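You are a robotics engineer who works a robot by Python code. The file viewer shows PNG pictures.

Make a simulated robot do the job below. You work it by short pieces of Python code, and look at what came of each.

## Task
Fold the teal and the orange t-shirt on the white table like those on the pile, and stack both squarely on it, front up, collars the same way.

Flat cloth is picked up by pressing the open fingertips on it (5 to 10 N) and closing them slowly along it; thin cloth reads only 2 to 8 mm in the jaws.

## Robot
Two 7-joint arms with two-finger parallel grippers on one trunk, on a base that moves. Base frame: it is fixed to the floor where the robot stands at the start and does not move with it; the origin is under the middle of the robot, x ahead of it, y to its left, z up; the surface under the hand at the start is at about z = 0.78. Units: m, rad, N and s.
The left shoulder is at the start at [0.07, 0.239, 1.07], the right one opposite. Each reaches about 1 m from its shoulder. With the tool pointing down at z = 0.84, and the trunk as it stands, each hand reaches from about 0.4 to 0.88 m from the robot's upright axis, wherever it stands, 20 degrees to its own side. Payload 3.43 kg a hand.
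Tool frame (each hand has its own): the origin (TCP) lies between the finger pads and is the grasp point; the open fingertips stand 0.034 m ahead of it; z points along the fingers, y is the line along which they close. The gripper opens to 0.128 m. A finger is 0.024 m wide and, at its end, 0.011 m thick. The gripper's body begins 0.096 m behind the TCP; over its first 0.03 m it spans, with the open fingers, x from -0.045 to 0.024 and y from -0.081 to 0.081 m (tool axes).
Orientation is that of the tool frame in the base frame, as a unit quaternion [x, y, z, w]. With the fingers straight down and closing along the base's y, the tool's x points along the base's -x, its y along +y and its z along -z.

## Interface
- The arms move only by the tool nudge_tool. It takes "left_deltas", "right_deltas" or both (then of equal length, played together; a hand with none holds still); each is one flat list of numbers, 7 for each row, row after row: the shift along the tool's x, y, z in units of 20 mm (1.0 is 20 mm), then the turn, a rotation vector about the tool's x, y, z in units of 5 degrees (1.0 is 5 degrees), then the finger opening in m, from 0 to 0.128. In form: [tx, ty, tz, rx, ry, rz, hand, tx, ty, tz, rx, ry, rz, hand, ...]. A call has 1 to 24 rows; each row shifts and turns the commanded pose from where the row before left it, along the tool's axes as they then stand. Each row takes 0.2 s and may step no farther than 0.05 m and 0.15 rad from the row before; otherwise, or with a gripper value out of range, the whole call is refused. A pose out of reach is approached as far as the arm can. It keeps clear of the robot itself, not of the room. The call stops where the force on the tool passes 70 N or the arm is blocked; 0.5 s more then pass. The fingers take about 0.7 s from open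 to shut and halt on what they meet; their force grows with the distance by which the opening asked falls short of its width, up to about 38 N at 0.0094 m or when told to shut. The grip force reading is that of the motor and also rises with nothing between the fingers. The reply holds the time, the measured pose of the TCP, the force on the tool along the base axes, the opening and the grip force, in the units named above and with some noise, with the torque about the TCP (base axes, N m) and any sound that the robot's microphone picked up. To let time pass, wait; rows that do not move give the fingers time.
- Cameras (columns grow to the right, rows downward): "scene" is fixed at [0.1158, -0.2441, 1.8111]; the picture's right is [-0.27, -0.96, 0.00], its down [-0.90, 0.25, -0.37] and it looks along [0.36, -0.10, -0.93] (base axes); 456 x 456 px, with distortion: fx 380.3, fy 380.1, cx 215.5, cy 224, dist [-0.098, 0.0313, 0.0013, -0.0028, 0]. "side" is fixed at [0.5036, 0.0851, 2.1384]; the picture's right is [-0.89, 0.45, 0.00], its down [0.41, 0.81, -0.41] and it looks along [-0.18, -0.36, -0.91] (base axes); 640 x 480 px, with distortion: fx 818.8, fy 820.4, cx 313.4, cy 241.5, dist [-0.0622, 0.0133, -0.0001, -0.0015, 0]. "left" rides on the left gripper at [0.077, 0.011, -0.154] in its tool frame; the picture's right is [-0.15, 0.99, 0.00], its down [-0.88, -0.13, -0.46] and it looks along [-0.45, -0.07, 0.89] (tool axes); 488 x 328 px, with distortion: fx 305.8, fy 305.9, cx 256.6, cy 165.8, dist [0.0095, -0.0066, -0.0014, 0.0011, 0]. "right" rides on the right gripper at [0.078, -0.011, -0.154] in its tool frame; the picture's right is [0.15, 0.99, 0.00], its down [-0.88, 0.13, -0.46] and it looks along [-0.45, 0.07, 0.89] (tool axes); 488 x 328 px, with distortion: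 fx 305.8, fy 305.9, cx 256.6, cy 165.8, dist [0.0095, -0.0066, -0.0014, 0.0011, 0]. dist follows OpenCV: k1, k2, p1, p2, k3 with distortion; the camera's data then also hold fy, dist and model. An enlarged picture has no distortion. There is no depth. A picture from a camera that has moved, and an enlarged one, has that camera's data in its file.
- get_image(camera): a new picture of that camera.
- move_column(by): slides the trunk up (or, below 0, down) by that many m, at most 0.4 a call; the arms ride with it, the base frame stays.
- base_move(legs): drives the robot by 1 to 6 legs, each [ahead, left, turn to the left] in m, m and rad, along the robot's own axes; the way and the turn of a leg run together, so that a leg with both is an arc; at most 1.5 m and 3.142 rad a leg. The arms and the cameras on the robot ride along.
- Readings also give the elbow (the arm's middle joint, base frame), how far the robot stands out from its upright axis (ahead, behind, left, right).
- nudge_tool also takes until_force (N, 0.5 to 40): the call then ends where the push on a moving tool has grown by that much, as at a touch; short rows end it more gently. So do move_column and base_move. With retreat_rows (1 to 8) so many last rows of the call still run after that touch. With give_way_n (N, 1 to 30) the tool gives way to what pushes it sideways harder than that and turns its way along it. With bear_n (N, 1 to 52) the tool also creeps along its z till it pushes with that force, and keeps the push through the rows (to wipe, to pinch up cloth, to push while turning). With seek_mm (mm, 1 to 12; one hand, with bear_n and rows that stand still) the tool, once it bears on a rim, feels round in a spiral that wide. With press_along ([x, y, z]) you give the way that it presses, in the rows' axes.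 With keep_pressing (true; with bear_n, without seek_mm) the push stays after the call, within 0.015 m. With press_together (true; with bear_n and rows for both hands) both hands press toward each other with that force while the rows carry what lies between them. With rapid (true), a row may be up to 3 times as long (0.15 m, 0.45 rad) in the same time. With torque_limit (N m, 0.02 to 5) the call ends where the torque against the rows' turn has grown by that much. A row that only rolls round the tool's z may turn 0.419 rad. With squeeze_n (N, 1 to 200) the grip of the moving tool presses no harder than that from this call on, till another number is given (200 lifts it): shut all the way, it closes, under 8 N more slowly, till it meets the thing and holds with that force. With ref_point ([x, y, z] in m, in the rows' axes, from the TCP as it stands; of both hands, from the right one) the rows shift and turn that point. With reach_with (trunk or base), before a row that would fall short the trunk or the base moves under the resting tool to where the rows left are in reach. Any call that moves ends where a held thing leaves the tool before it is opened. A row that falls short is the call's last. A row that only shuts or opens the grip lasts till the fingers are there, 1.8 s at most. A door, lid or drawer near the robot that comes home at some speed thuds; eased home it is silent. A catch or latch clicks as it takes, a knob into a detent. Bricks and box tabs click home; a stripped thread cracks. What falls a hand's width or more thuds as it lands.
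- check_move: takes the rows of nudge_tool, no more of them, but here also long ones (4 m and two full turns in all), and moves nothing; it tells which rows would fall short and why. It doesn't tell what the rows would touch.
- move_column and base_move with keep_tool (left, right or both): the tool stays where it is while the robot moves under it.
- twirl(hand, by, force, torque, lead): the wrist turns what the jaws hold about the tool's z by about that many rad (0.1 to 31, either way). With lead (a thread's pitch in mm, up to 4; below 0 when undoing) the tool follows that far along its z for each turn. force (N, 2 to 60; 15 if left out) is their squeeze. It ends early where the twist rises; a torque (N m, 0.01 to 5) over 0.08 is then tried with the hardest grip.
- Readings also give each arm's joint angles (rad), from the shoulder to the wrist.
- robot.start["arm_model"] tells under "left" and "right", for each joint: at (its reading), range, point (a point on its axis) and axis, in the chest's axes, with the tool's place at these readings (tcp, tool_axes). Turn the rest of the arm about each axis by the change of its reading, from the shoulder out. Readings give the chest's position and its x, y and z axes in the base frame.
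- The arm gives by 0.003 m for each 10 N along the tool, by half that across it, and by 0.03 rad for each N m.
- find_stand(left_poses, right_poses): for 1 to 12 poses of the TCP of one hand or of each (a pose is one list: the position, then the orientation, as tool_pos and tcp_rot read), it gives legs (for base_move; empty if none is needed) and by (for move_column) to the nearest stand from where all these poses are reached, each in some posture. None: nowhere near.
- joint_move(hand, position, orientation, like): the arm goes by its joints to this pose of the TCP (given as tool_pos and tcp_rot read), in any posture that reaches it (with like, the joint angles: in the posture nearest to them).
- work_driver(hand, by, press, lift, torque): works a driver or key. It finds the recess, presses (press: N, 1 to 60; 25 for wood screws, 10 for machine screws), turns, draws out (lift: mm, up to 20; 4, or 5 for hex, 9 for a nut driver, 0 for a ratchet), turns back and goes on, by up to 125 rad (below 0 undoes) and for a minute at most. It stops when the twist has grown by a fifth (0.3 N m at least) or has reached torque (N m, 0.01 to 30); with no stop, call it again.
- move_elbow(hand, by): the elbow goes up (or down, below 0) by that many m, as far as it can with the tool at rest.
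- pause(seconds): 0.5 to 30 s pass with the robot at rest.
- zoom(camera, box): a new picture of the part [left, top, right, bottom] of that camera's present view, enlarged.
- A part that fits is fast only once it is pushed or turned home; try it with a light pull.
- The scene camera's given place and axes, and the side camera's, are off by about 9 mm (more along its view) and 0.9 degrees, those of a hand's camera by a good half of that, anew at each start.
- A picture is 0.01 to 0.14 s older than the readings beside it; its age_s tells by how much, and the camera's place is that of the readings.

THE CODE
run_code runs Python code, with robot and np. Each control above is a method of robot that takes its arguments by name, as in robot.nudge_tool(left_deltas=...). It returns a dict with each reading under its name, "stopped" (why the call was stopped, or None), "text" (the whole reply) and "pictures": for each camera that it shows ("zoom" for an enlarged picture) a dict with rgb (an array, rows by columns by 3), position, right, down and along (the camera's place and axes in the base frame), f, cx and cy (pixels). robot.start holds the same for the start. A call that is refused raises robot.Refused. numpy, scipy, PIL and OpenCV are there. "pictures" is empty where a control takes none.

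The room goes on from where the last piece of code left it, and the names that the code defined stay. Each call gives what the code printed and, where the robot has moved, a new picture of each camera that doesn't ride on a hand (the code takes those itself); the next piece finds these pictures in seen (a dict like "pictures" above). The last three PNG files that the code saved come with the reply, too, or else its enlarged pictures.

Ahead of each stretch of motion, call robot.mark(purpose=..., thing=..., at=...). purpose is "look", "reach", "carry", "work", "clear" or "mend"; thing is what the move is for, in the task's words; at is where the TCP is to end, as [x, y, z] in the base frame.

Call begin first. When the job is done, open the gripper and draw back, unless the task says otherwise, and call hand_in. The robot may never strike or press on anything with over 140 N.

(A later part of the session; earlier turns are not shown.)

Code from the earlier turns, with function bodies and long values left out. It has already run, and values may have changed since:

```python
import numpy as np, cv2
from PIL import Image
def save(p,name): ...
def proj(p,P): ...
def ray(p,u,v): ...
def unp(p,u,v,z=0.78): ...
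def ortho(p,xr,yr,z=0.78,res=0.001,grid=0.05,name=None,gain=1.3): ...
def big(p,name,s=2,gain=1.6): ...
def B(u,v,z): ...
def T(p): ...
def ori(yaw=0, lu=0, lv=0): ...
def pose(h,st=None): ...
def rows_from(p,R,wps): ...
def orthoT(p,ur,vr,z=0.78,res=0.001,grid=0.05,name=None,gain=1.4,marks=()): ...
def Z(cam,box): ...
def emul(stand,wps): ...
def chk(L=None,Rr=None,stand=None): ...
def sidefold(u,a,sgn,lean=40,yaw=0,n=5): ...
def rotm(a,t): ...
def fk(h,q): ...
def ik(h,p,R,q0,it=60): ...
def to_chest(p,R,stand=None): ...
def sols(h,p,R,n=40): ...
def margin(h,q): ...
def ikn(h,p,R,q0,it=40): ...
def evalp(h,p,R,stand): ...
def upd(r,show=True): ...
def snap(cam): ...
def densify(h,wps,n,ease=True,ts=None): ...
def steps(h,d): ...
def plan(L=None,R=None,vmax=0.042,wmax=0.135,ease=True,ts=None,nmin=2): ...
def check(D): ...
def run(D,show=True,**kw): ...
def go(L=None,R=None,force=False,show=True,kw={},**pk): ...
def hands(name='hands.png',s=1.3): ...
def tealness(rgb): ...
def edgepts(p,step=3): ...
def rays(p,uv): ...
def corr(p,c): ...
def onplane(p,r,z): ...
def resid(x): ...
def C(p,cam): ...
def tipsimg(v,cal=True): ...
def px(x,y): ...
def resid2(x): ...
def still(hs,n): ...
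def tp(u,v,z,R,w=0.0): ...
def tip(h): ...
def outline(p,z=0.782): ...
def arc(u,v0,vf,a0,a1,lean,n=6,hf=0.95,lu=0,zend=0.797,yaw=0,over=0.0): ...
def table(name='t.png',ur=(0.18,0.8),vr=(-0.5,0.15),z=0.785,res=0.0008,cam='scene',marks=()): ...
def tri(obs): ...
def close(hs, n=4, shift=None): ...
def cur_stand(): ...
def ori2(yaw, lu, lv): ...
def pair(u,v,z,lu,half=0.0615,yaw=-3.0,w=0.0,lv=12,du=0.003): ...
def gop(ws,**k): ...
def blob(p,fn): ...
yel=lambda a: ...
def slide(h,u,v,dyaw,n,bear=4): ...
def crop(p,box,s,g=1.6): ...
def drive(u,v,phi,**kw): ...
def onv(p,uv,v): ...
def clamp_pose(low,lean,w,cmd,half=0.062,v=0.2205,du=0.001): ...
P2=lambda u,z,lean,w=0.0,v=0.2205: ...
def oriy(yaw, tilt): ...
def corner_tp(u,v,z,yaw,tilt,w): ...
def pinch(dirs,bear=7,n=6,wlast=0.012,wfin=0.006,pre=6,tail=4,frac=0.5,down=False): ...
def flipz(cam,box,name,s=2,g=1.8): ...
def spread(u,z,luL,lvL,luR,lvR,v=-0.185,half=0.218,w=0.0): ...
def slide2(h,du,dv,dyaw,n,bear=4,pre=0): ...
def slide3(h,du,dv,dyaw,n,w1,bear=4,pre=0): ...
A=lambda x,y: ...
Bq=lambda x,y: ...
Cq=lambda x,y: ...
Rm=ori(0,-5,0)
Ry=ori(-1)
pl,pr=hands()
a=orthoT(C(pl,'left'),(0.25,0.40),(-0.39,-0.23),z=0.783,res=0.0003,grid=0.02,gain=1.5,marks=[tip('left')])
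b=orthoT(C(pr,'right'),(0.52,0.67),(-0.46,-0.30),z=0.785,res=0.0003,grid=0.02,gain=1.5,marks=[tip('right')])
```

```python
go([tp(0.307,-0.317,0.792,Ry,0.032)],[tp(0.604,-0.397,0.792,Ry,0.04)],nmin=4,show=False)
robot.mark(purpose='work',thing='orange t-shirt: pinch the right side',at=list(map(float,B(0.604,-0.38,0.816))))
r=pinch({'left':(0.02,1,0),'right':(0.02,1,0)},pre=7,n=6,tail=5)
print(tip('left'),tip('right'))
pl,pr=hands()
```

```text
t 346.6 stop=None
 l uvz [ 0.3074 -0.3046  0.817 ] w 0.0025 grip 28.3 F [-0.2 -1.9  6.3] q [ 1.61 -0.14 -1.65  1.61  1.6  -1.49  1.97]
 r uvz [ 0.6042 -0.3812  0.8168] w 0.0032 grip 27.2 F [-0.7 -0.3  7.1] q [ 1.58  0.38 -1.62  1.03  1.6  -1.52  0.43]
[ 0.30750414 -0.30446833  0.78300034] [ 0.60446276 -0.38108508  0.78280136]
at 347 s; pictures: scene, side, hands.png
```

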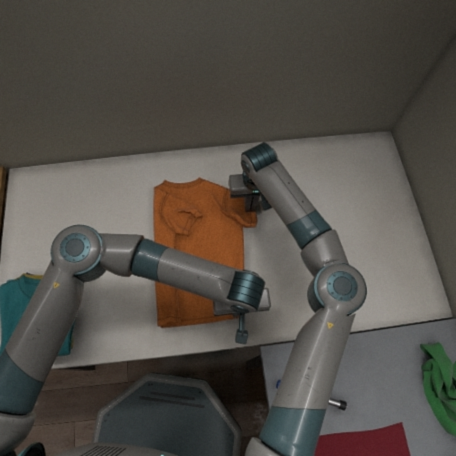

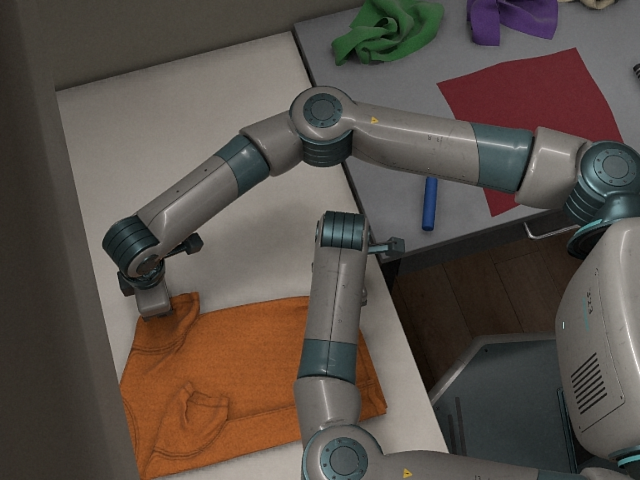

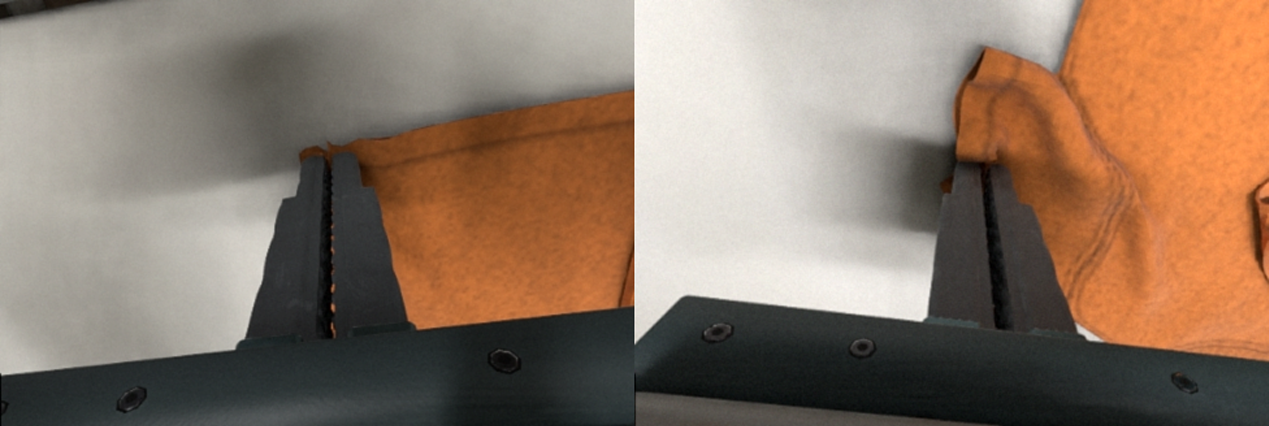

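```python
robot.mark(purpose='work',thing='orange t-shirt: fold the right side in',at=list(map(float,B(0.60,-0.18,0.84))))
Lw=[tp(0.3075,-0.301,0.797,ori(-1,0,6),0),tp(0.3075,-0.293,0.805,ori(-1,0,15),0),tp(0.308,-0.279,0.810,ori(-1,0,30),0),tp(0.308,-0.264,0.810,ori(-1,0,45),0),tp(0.3085,-0.250,0.806,ori(-1,0,52),0)]
Rw=[tp(0.6045,-0.376,0.807,ori(-1,-1,3),0),tp(0.605,-0.359,0.830,ori(-1,-3,8),0),tp(0.6055,-0.312,0.855,ori(-1,-8,18),0),tp(0.606,-0.252,0.852,ori(-1,-14,28),0),tp(0.607,-0.202,0.825,ori(-1,-18,35),0)]
go(Lw,Rw,ts=[0.14,0.3,0.53,0.77,1],vmax=0.025,nmin=14)
pl,pr=hands(); zz=table(ur=(0.22,0.8),vr=(-0.5,0.0),res=0.0007,marks=[tip('left'),tip('right')])
zs=C(Z('side',[100,260,440,480]),'side')
orthoT(zs,(0.2,0.75),(-0.48,0.05),z=0.786,res=0.0007,name='a.png',marks=[tip('left'),tip('right')],gain=1.6);
```

```text
t 350.8 stop=None
 l uvz [ 0.3084 -0.222   0.8235] w 0.0025 grip 29.1 F [-2.8  1.1 -0.3] q [ 1.24  0.48 -1.52  2.3   0.81 -0.89  2.17]
 r uvz [ 0.5967 -0.1823  0.8467] w 0.0032 grip 26.9 F [-2.4 -1.8 -0.8] q [ 1.69 -0.03 -1.86  1.3   1.2  -1.71  1.1 ]
  off left [-0.0001  0.0012 -0.0034] 0.5
  off right [-0.0004  0.0005 -0.0046] 0.4
at 351 s; pictures: scene, side, hands.png, t.png, a.png
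```

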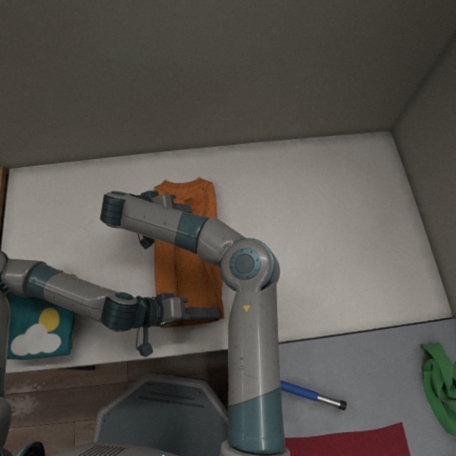

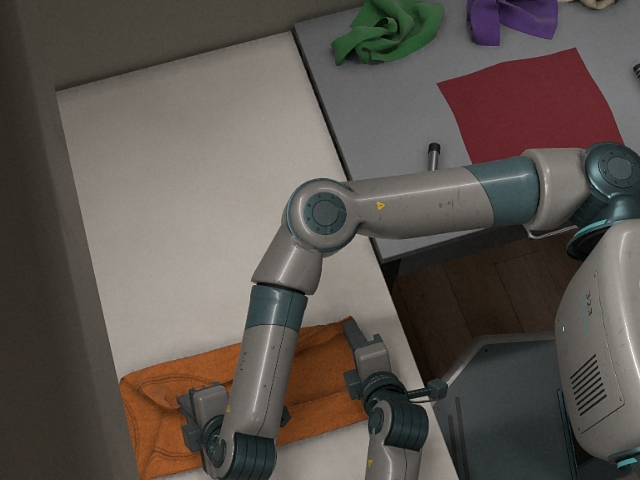

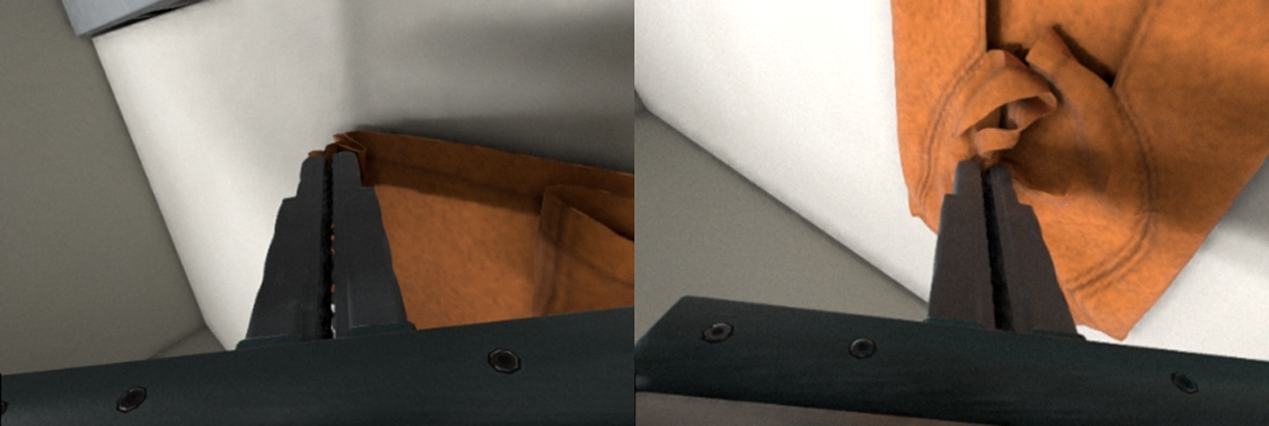

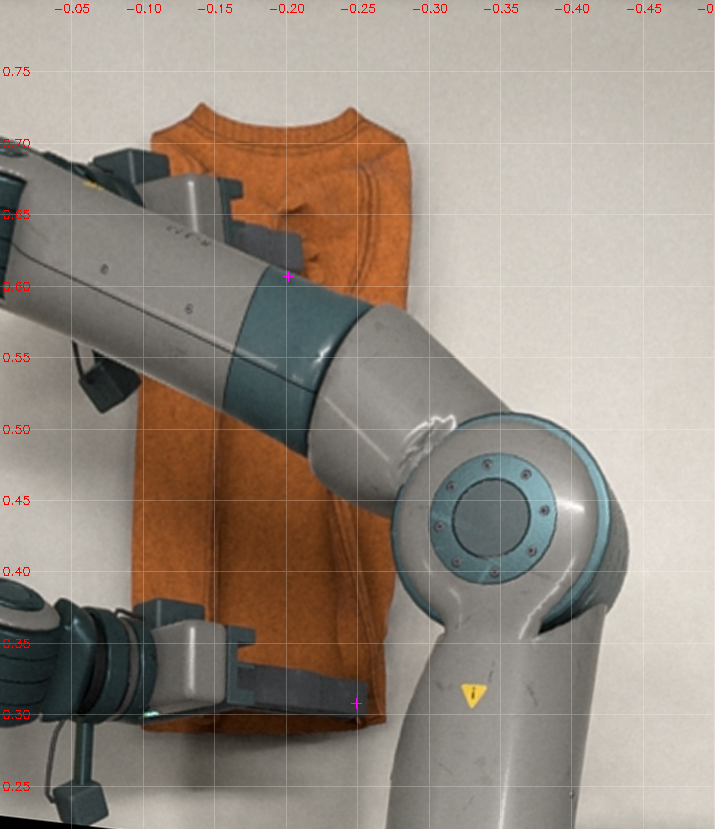

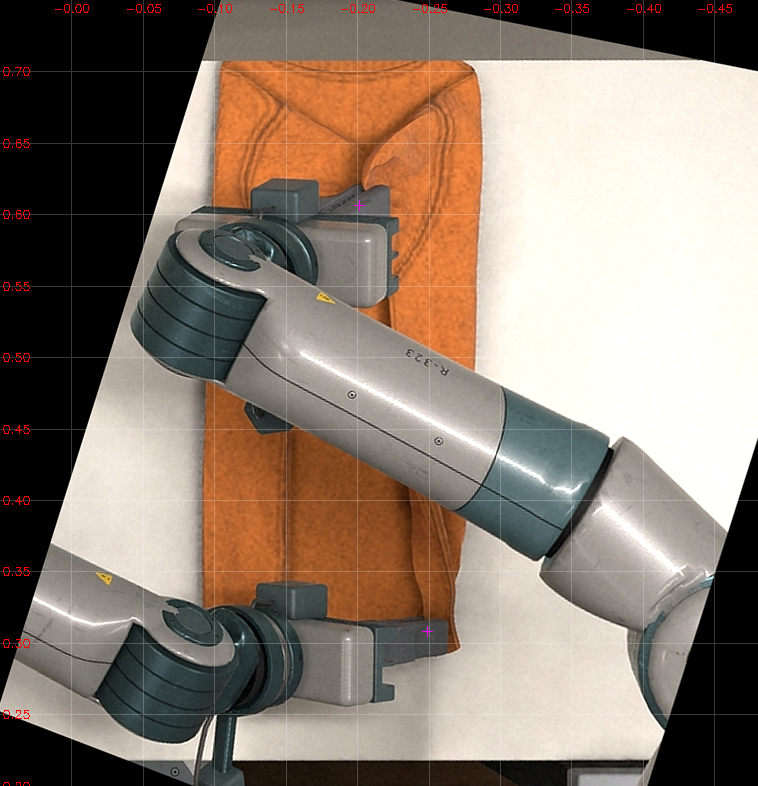

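```python
Rl=ori(-1,0,52); Rr=ori(-1,-18,35)
go([tp(0.3085,-0.249,0.800,Rl,0)],[tp(0.607,-0.190,0.813,Rr,0)],vmax=0.008,show=False)
robot.mark(purpose='clear',thing='orange t-shirt',at=list(map(float,B(0.60,-0.16,0.85))))
go([tp(0.3085,-0.245,0.808,Rl,0.022),tp(0.309,-0.235,0.828,Rl,0.028),tp(0.315,-0.21,0.865,ori(-5,0,42),0.03)],
   [tp(0.607,-0.187,0.818,ori(-1,-16,30),0.026),tp(0.607,-0.183,0.819,ori(-1,-13,22),0.036),tp(0.607,-0.176,0.819,ori(-1,-10,14),0.04)],ts=[0.4,0.7,1],nmin=8)
pl,pr=hands()
zb=flipz('right',[170,0,410,200],'b.png',s=1.6,g=1.5)
za=flipz('side',[130,330,260,460],'a.png',s=1.4,g=1.5)
```

```text
t 354.1 stop=None
 l uvz [ 0.3151 -0.1877  0.8901] w 0.0299 grip 0.1 F [-2.6  0.1 -1. ] q [ 1.51  0.49 -1.5   2.34  1.15 -1.02  2.11]
 r uvz [ 0.6014 -0.1677  0.851 ] w 0.0403 grip 0.0 F [-1.6 -1.6  0.3] q [ 1.65  0.07 -1.68  1.24  1.39 -1.59  0.95]
at 354 s; pictures: scene, side, hands.png, b.png, a.png
```

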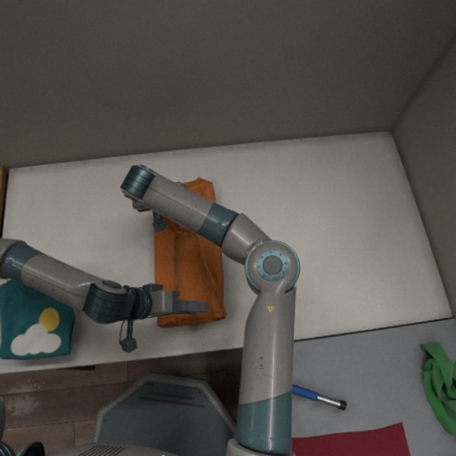

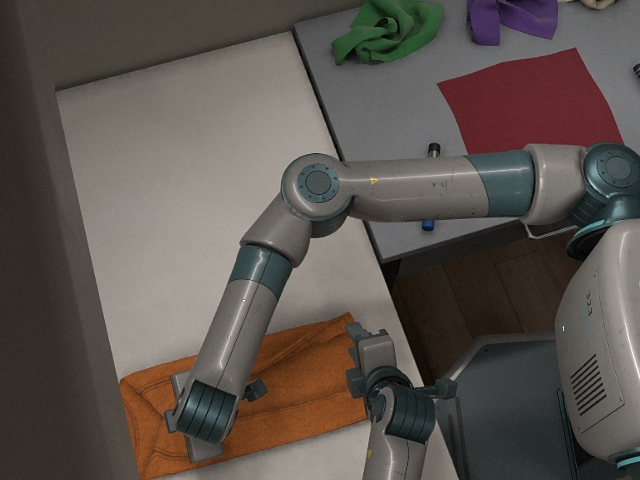

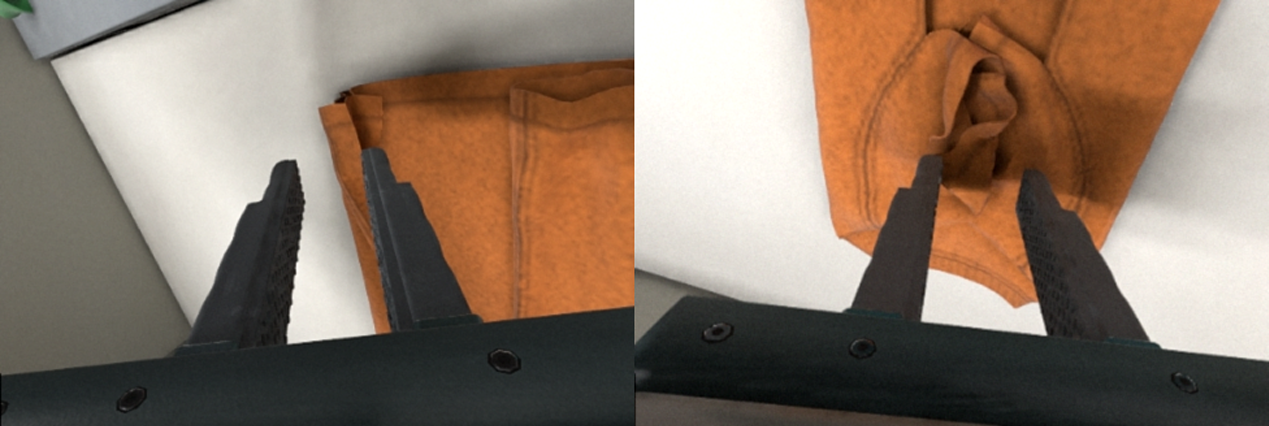

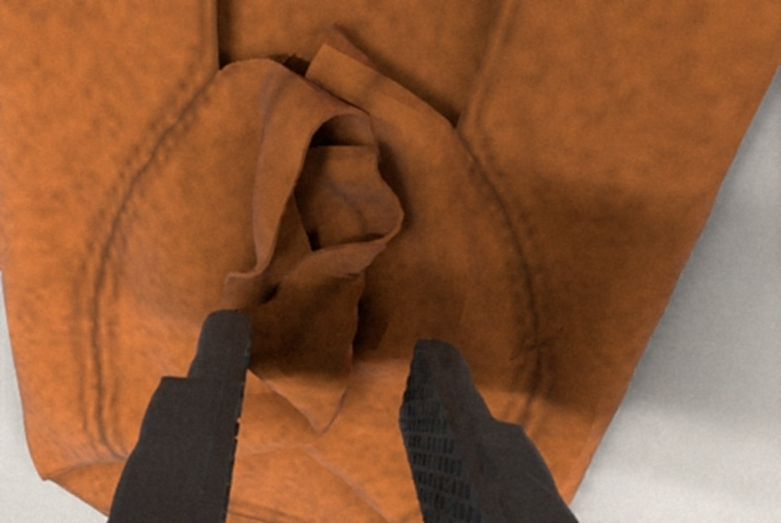

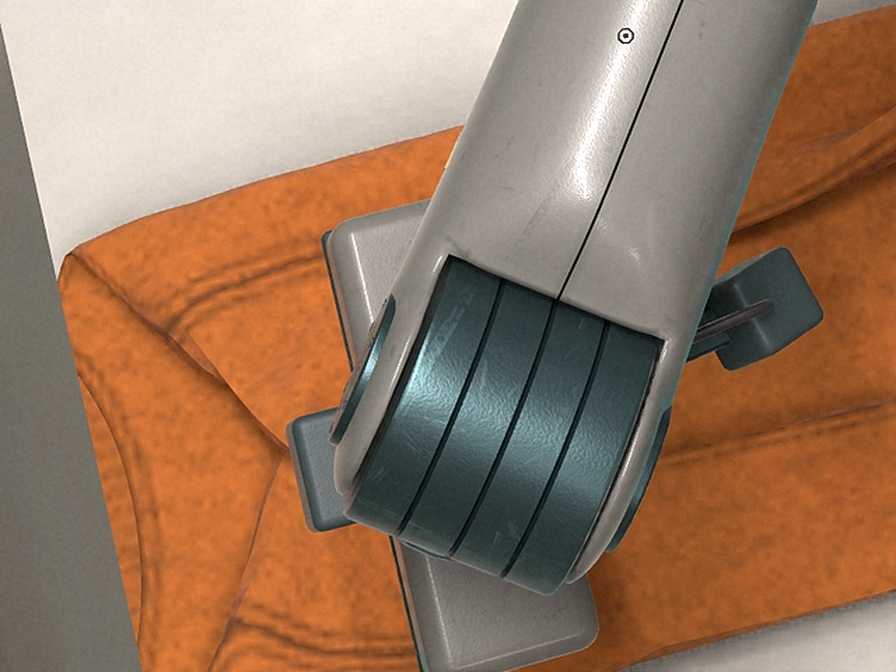

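```python
zl=flipz('left',[200,30,420,260],'b.png',s=1.8,g=1.5)
za=flipz('side',[250,295,380,385],'a.png',s=1.4,g=1.5)
zc=flipz('scene',[165,270,245,335],'c.png',s=1.8,g=1.5)
```

```text
at 354 s; pictures: b.png, a.png, c.png
```

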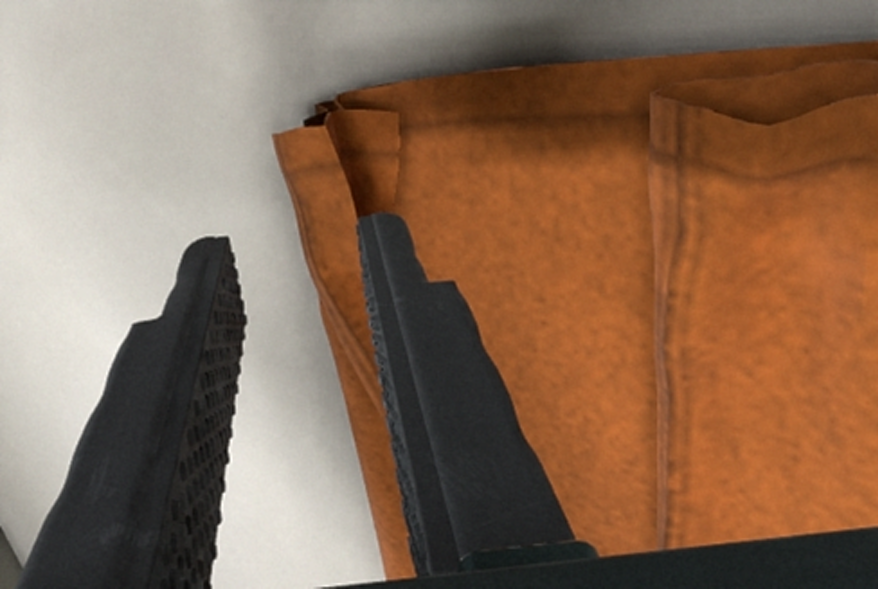

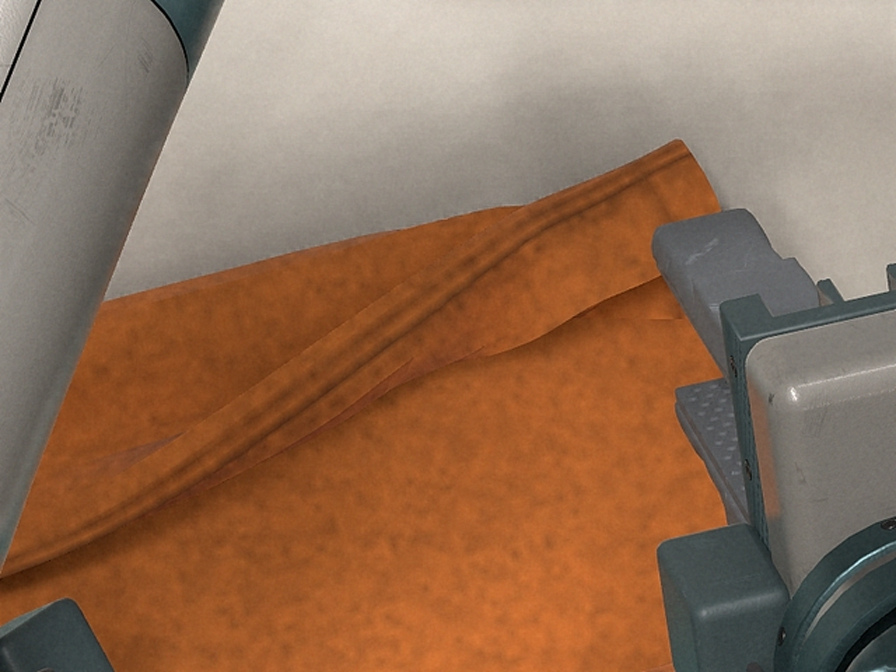

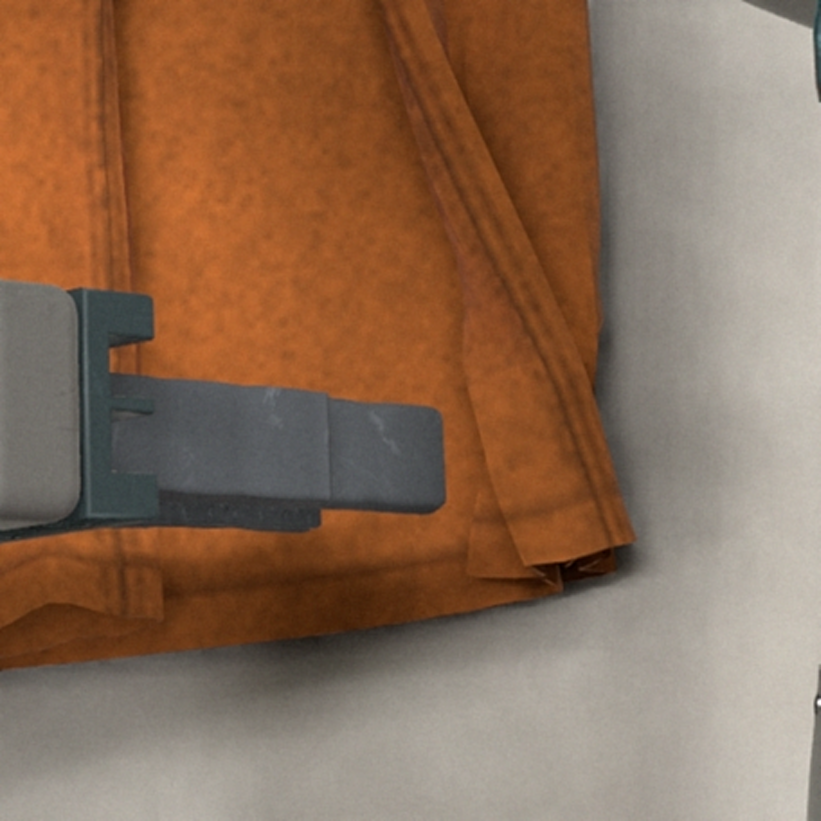

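```python
S_=lambda x,y:(za,(x/1.4,y/1.4)); L_=lambda x,y:(zl,(x/1.8,y/1.8)); C_=lambda x,y:(zc,(x/1.8,y/1.8))
print('corner',tri([S_(680,140),L_(273,135),C_(635,540)]))
print('tail root',tri([L_(327,124),C_(525,566)]))
print('lower pleat',tri([L_(399,113),C_(468,574)]))
print('fold low',tri([L_(305,122),C_(617,572)]))
print('hem',tri([L_(337,97),C_(562,592)]))
print('left flap corner',tri([L_(652,93),C_(163,619)]))
for z in (0.80,0.81):
    print(z,[np.round(T(unp(zb,x/1.6,y/1.6,z)),3) for x,y in[(228,275),(400,210),(320,432),(340,115),(250,370)]])
print(tip('right'))
```

```text
corner (array([ 0.2994, -0.2751,  0.8004]), [0.0014, 0.0011, 0.0014])
tail root (array([ 0.2959, -0.2473,  0.8034]), [0.0007, 0.0007])
lower pleat (array([ 0.2983, -0.2327,  0.7856]), [0.0009, 0.0009])
fold low (array([ 0.2964, -0.2706,  0.789 ]), [0.0034, 0.0034])
hem (array([ 0.2914, -0.2563,  0.7862]), [0.0014, 0.0014])
left flap corner (array([ 0.2956, -0.1536,  0.7891]), [0.0007, 0.0007])
0.8 [array([ 0.597, -0.209,  0.8  ]), array([ 0.57 , -0.167,  0.8  ]), array([ 0.641, -0.178,  0.8  ]), array([ 0.551, -0.184,  0.8  ]), array([ 0.625, -0.201,  0.8  ])]
0.81 [array([ 0.592, -0.206,  0.81 ]), array([ 0.566, -0.166,  0.81 ]), array([ 0.633, -0.176,  0.81 ]), array([ 0.548, -0.182,  0.81 ]), array([ 0.618, -0.198,  0.81 ])]
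[ 0.60722678 -0.17584323  0.81851047]
at 354 s; pictures: none, as the robot has not moved
```

```python
Rm2=ori(0,-8,0)
robot.mark(purpose='mend',thing='orange t-shirt: turn out the right hem corner and sleeve tip',at=list(map(float,B(0.312,-0.249,0.84))))
go([tp(0.313,-0.24,0.85,ori(-2,0,15),0.06),tp(0.312,-0.2495,0.812,ori(0),0.065)],[tp(0.602,-0.178,0.826,ori(0,-9,5),0.066),tp(0.596,-0.181,0.824,Rm2,0.07)],ts=[0.6,1],nmin=8)
pl,pr=hands()
zb2=flipz('right',[130,0,410,200],'b.png',s=1.6,g=1.5)
zl2=flipz('left',[130,30,420,230],'a.png',s=1.6,g=1.5)
print(tip('left'),tip('right'))
```

```text
t 357.0 stop=None
 l uvz [ 0.3122 -0.2502  0.8458] w 0.0641 grip 0.1 F [-0.7 -0.2  0.3] q [ 1.7  -0.02 -1.67  1.79  1.67 -1.45  2.04]
 r uvz [ 0.5914 -0.181   0.8576] w 0.0691 grip 0.1 F [-1.1 -0.6  0.4] q [ 1.61  0.2  -1.57  1.31  1.49 -1.5   0.87]
[ 0.31232099 -0.25002613  0.81180054] [ 0.59613942 -0.18100852  0.82393517]
at 357 s; pictures: scene, side, hands.png, b.png, a.png
```

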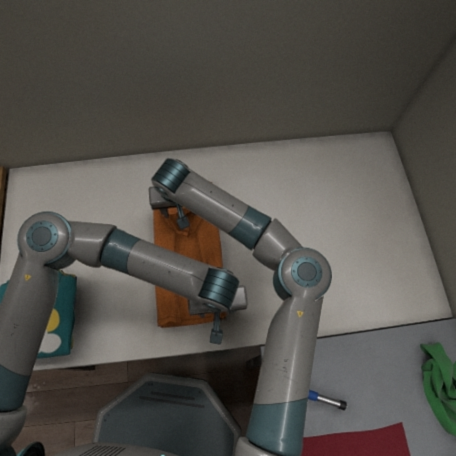

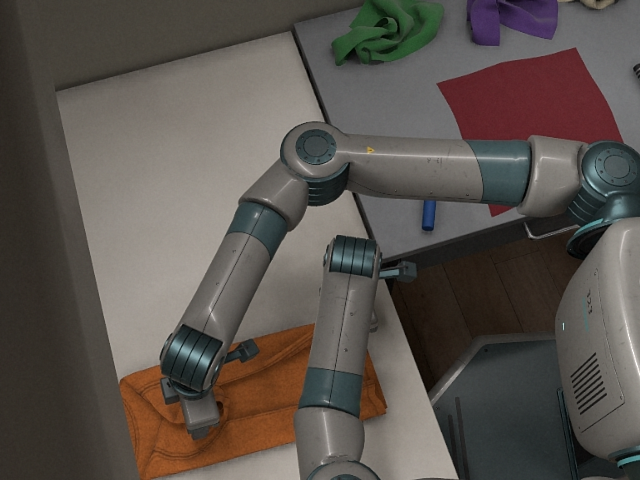

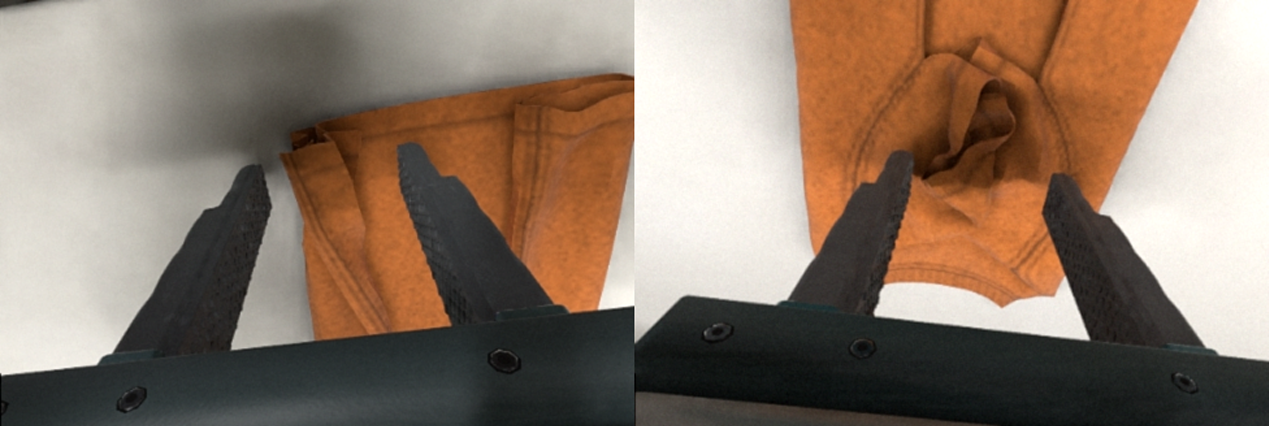

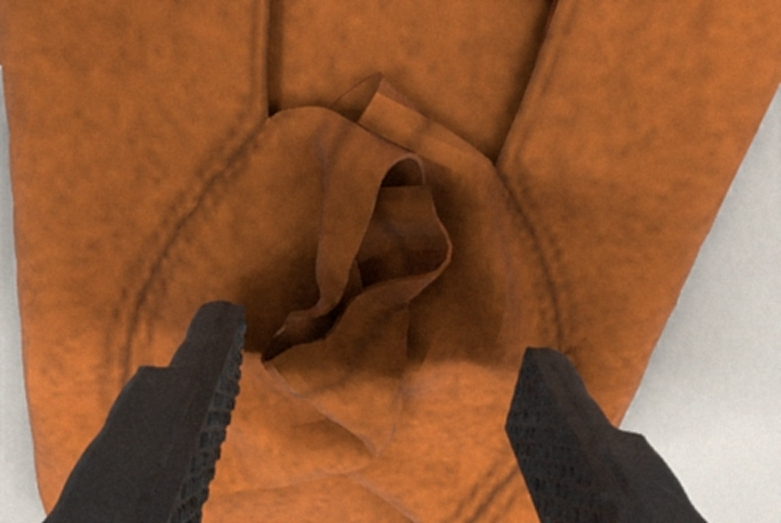

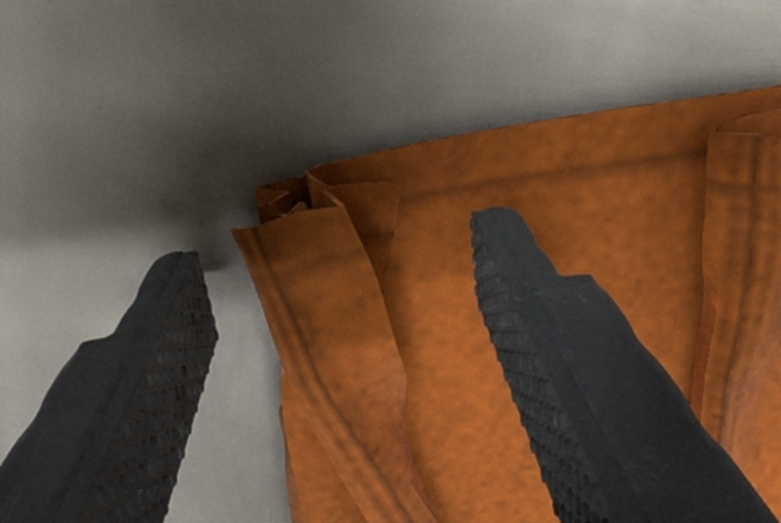

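```python
P1=lambda x,y:(zb,(x/1.6,y/1.6)); P2_=lambda x,y:(zb2,(x/1.6,y/1.6))
for nm,a,b in[('cuff right',(402,212),(451,252)),('cuff top',(345,115),(405,154)),('root far',(320,432),(377,457)),('armpit R',(218,68),(268,117)),('armpit L',(457,127),(497,165)),('tip',(228,275),(290,313)),('inner',(266,303),(325,338)),('lowcuffL',(335,27),(381,75))]:
    print(nm,tri([P1(*a),P2_(*b)]))
for z in (0.80,0.81): print(z,np.round(T(unp(zb2,262/1.6,358/1.6,z)),4))
print('corner',tri([L_(273,135),(zl2,(233/1.6,230/1.6))]),'root',tri([L_(327,124),(zl2,(345/1.6,207/1.6))]),'fold',tri([L_(316,105),(zl2,(257/1.6,188/1.6))]))
```

```text
cuff right (array([ 0.5702, -0.166 ,  0.8025]), [0.0008, 0.0008])
cuff top (array([ 0.5487, -0.1824,  0.8042]), [0.0007, 0.0007])
root far (array([ 0.6301, -0.1755,  0.8143]), [0.0003, 0.0003])
armpit R (array([ 0.5471, -0.2162,  0.7944]), [0.0, 0.0])
armpit L (array([ 0.5503, -0.1579,  0.7932]), [0.0002, 0.0002])
tip (array([ 0.5902, -0.2049,  0.8123]), [0.0003, 0.0003])
inner (array([ 0.5969, -0.195 ,  0.8102]), [0.0001, 0.0001])
lowcuffL (array([ 0.5347, -0.1903,  0.789 ]), [0.0002, 0.0002])
0.8 [ 0.6115 -0.2117  0.8   ]
0.81 [ 0.6056 -0.2111  0.81  ]
corner (array([ 0.3   , -0.2747,  0.8012]), [0.0003, 0.0003]) root (array([ 0.2966, -0.2463,  0.8045]), [0.0003, 0.0003]) fold (array([ 0.2955, -0.2693,  0.7829]), [0.0003, 0.0003])
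at 357 s; pictures: none, as the robot has not moved
```

```python
R0_=ori(0)
Lf=[(-0.282,0.796),(-0.272,0.797),(-0.262,0.803),(-0.25,0.810),(-0.232,0.810),(-0.21,0.804)]
Rf=[(-0.2175,0.806),(-0.205,0.808),(-0.19,0.816),(-0.17,0.820),(-0.148,0.817),(-0.132,0.813)]
Lw=[tp(0.310,v+0.032,z,R0_,0.065) for v,z in Lf]; Rw=[tp(0.602,v+0.0345,z,Rm2,0.07) for v,z in Rf]
go(Lw[:1],Rw[:1],nmin=3,show=False)
go(Lw[1:],Rw[1:],vmax=0.012,nmin=9)
pl,pr=hands()
zb2=flipz('right',[130,0,410,200],'b.png',s=1.6,g=1.5)
zl2=flipz('left',[100,30,420,230],'a.png',s=1.6,g=1.5)
```

```text
t 360.4 stop=None
 l uvz [ 0.3103 -0.1779  0.8379] w 0.0641 grip 0.1 F [-0.6 -0.2  0. ] q [ 1.71  0.13 -1.69  2.    1.65 -1.43  2.1 ]
 r uvz [ 0.5972 -0.0969  0.8467] w 0.0691 grip 0.1 F [-0.6 -0.5 -0.3] q [ 1.6   0.04 -1.58  1.2   1.49 -1.49  0.93]
at 360 s; pictures: scene, side, hands.png, b.png, a.png
```

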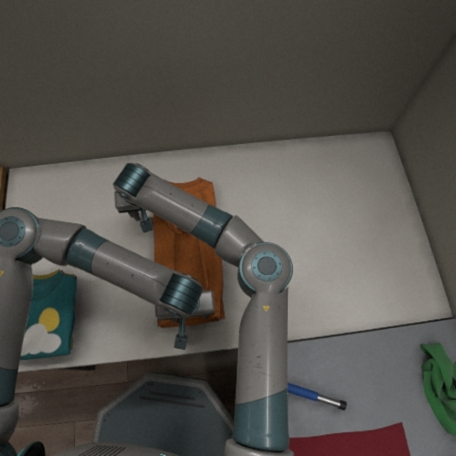

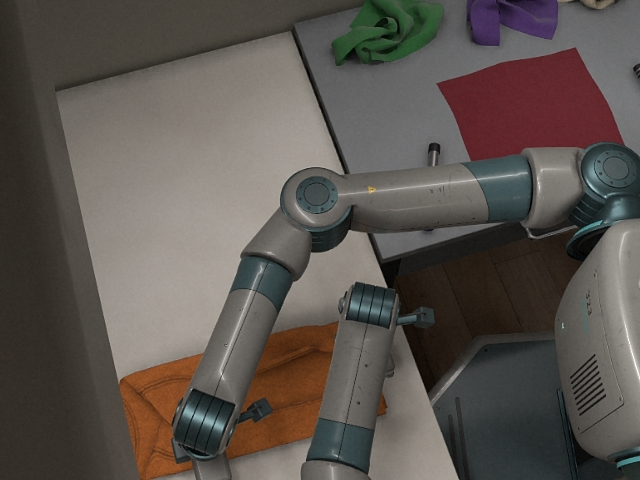

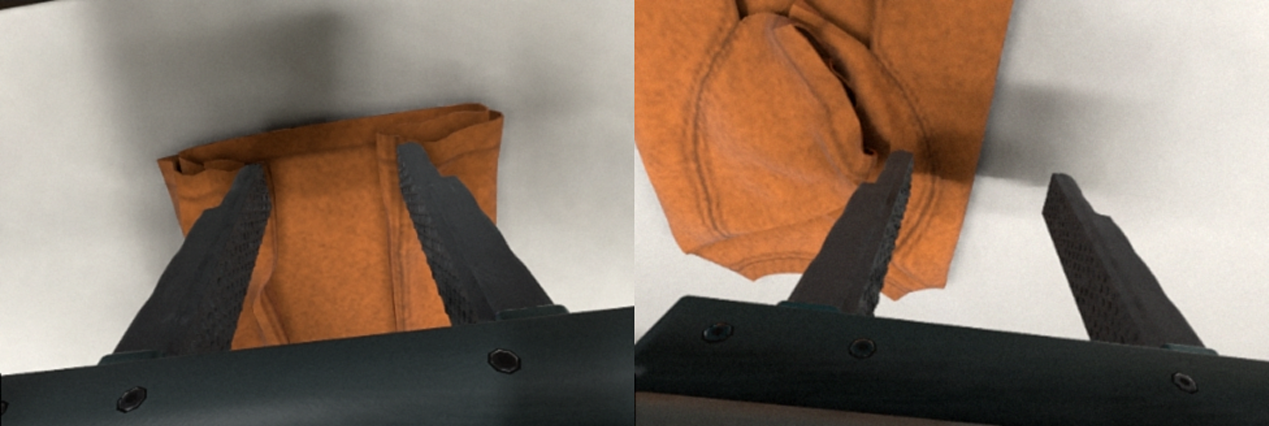

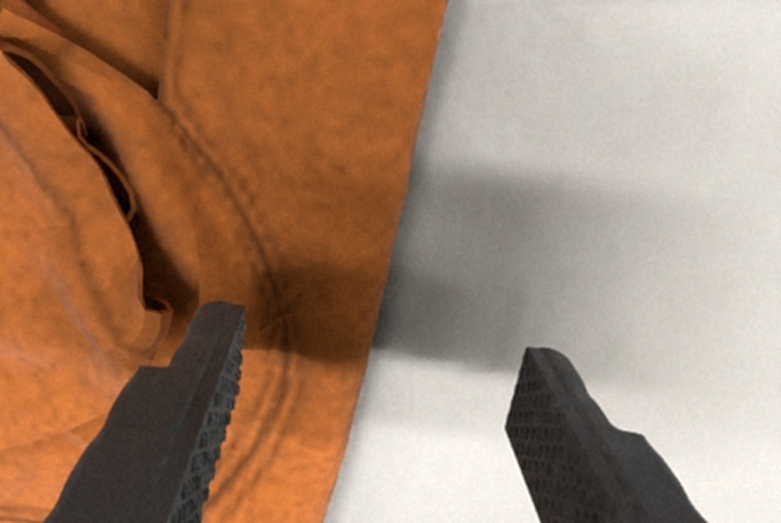

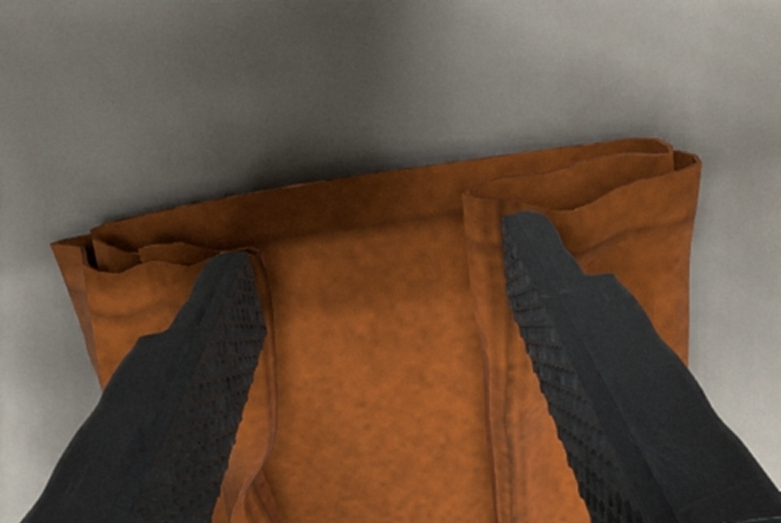

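```python
robot.mark(purpose='reach',thing='orange t-shirt, both shoulders',at=list(map(float,B(0.55,-0.02,0.95))))
go([tp(0.312,-0.172,0.83,R0_,0.065),tp(0.36,-0.12,0.88,ori(-12,0,6),0.055),tp(0.54,-0.01,0.91,ori2(-55,0,18),0.04)],
   [tp(0.602,-0.096,0.84,Rm2,0.07),tp(0.60,-0.18,0.89,ori(10,-8,-4),0.06),tp(0.58,-0.37,0.91,ori2(50,-5,-15),0.04)],ts=[0.18,0.45,1],nmin=12)
pl,pr=hands(); zz=table(ur=(0.22,0.8),vr=(-0.42,0.04),res=0.0006)
sz=flipz('side',[100,280,440,480],'s.png',s=1.5,g=1.4)
```

```text
t 364.6 stop=None
 l uvz [5.402e-01 3.000e-04 9.410e-01] w 0.0414 grip 0.0 F [-1.3 -0.1  0.1] q [ 1.66  0.74 -1.42  1.78  1.76 -1.46  0.34]
 r uvz [ 0.5779 -0.3783  0.9431] w 0.0389 grip 0.1 F [0.4 0.5 0.5] q [ 1.63  0.53 -1.36  1.17  1.73 -1.62 -0.46]
at 365 s; pictures: scene, side, hands.png, t.png, s.png
```

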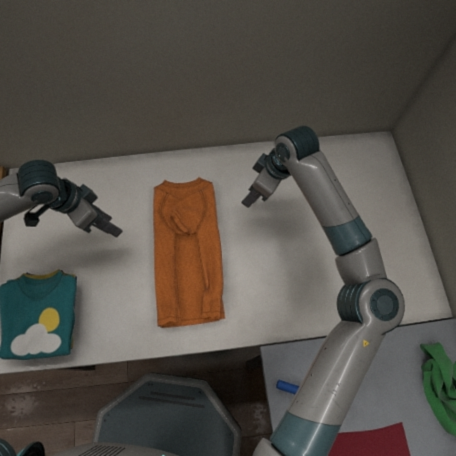

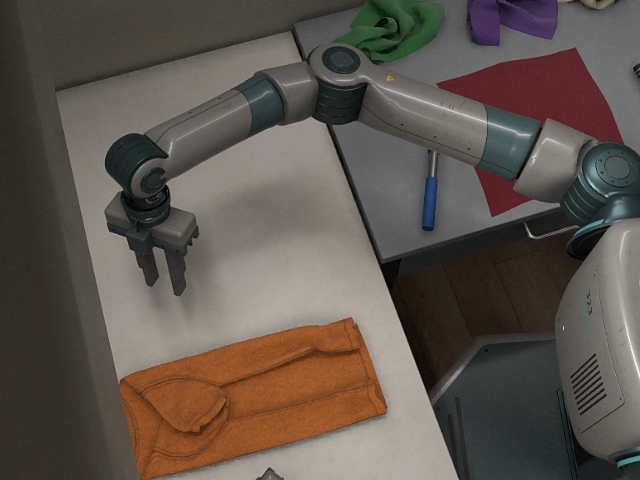

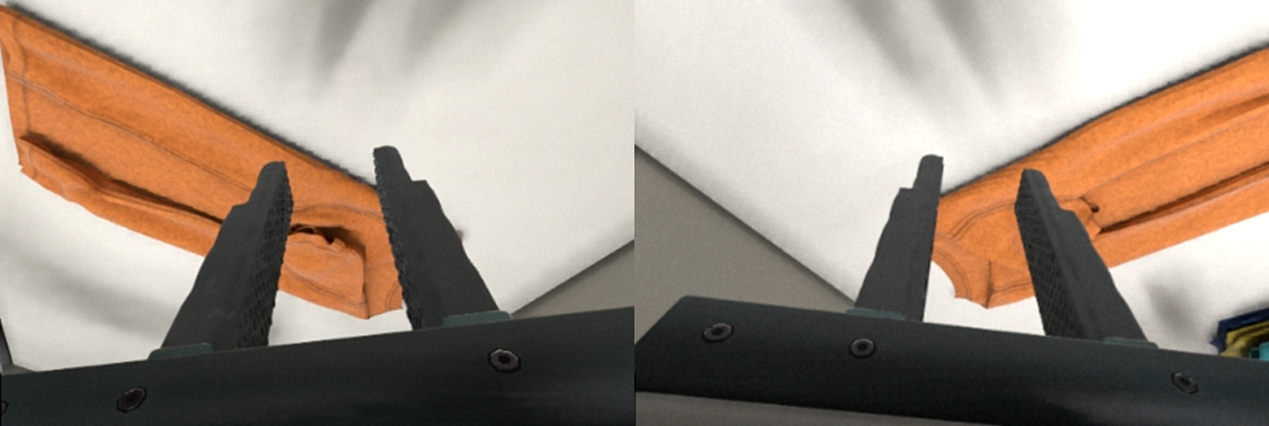

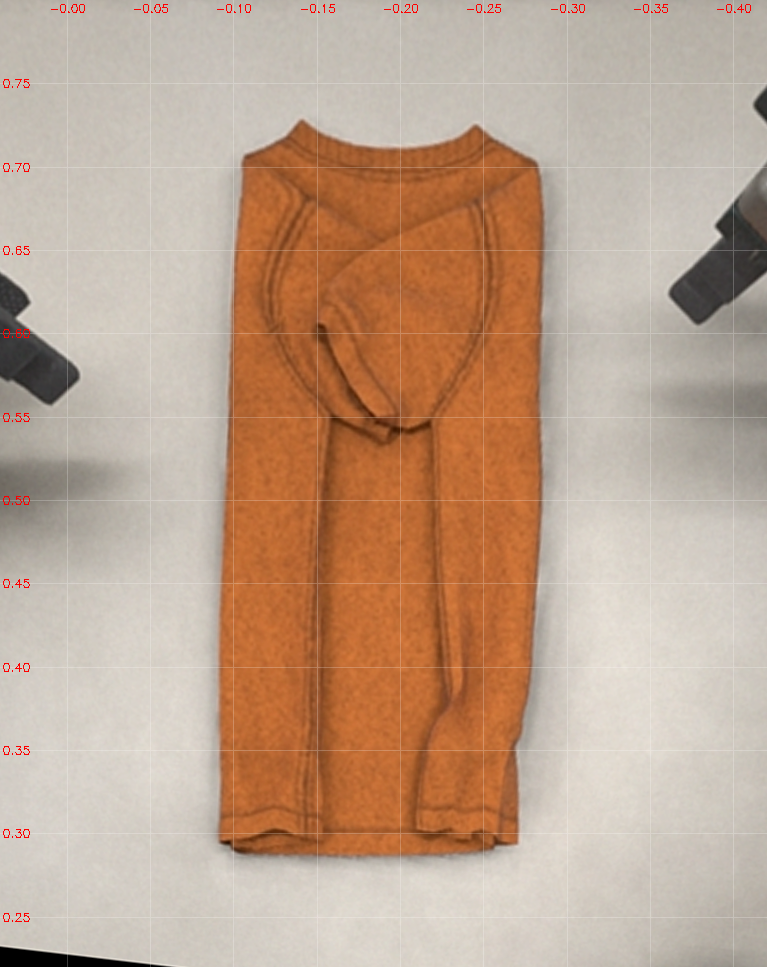

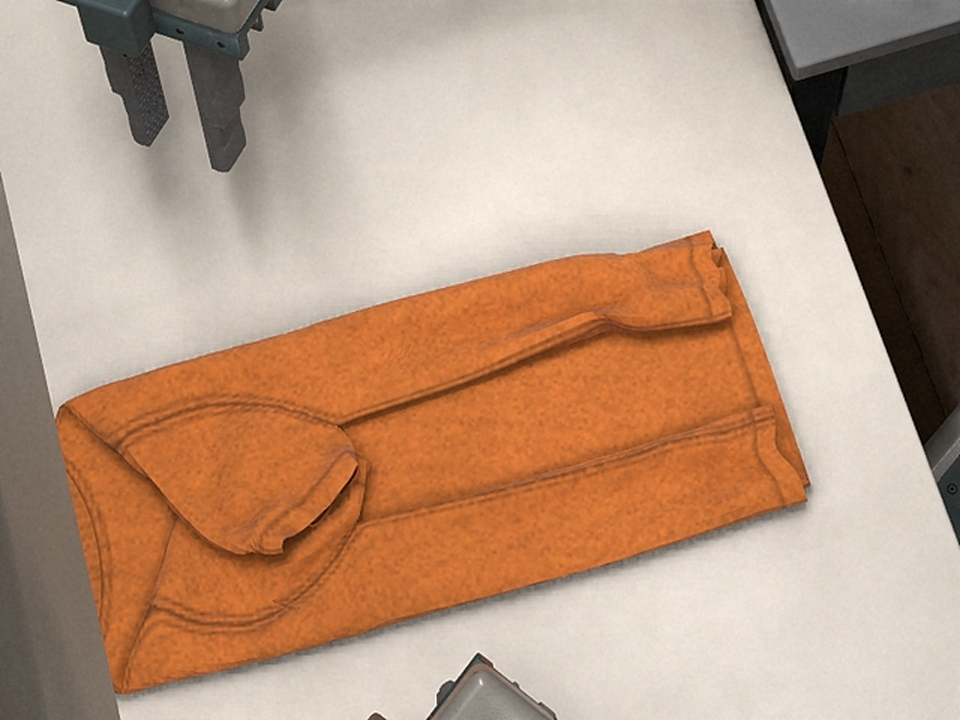

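```python
PP=lambda u,v,z,lu,w=0.0,half=0.068,lv=12:pair(u,v,z,lu,half=half,yaw=-1.8,w=w,lv=lv,du=-0.001)
robot.mark(purpose='reach',thing='orange t-shirt, both shoulders',at=list(map(float,B(0.681,-0.12,0.83))))
gop([PP(0.655,-0.194,0.87,-3,0.04,half=0.10,lv=14),PP(0.681,-0.1945,0.83,-3,0.04),PP(0.681,-0.1945,0.799,-3,0.04)],ts=[0.55,0.85,1],nmin=12)
pl,pr=hands()
a=orthoT(C(pl,'left'),(0.62,0.74),(-0.19,-0.07),z=0.786,res=0.0003,grid=0.02,gain=1.8,marks=[tip('left')])
b=orthoT(C(pr,'right'),(0.62,0.74),(-0.32,-0.20),z=0.786,res=0.0003,grid=0.02,gain=1.8,marks=[tip('right')])
Image.fromarray(np.hstack([a[:400,:400],b[:400,:400]])).save('a.png'); print(tip('left'),tip('right'))
```

```text
t 368.3 stop=None
 l uvz [ 0.6799 -0.1201  0.8328] w 0.0414 grip 0.1 F [-0.8 -0.7  0. ] q [ 1.54  0.3  -1.49  1.06  1.58 -1.4  -0.61]
 r uvz [ 0.6769 -0.2697  0.8319] w 0.0389 grip 0.0 F [ 0.2 -0.1  0.9] q [ 1.53  0.09 -1.42  0.6   1.61 -1.51 -1.3 ]
[ 0.6814988  -0.1274958   0.79965664] [ 0.67879086 -0.26270708  0.79869037]
at 368 s; pictures: scene, side, hands.png, a.png
```

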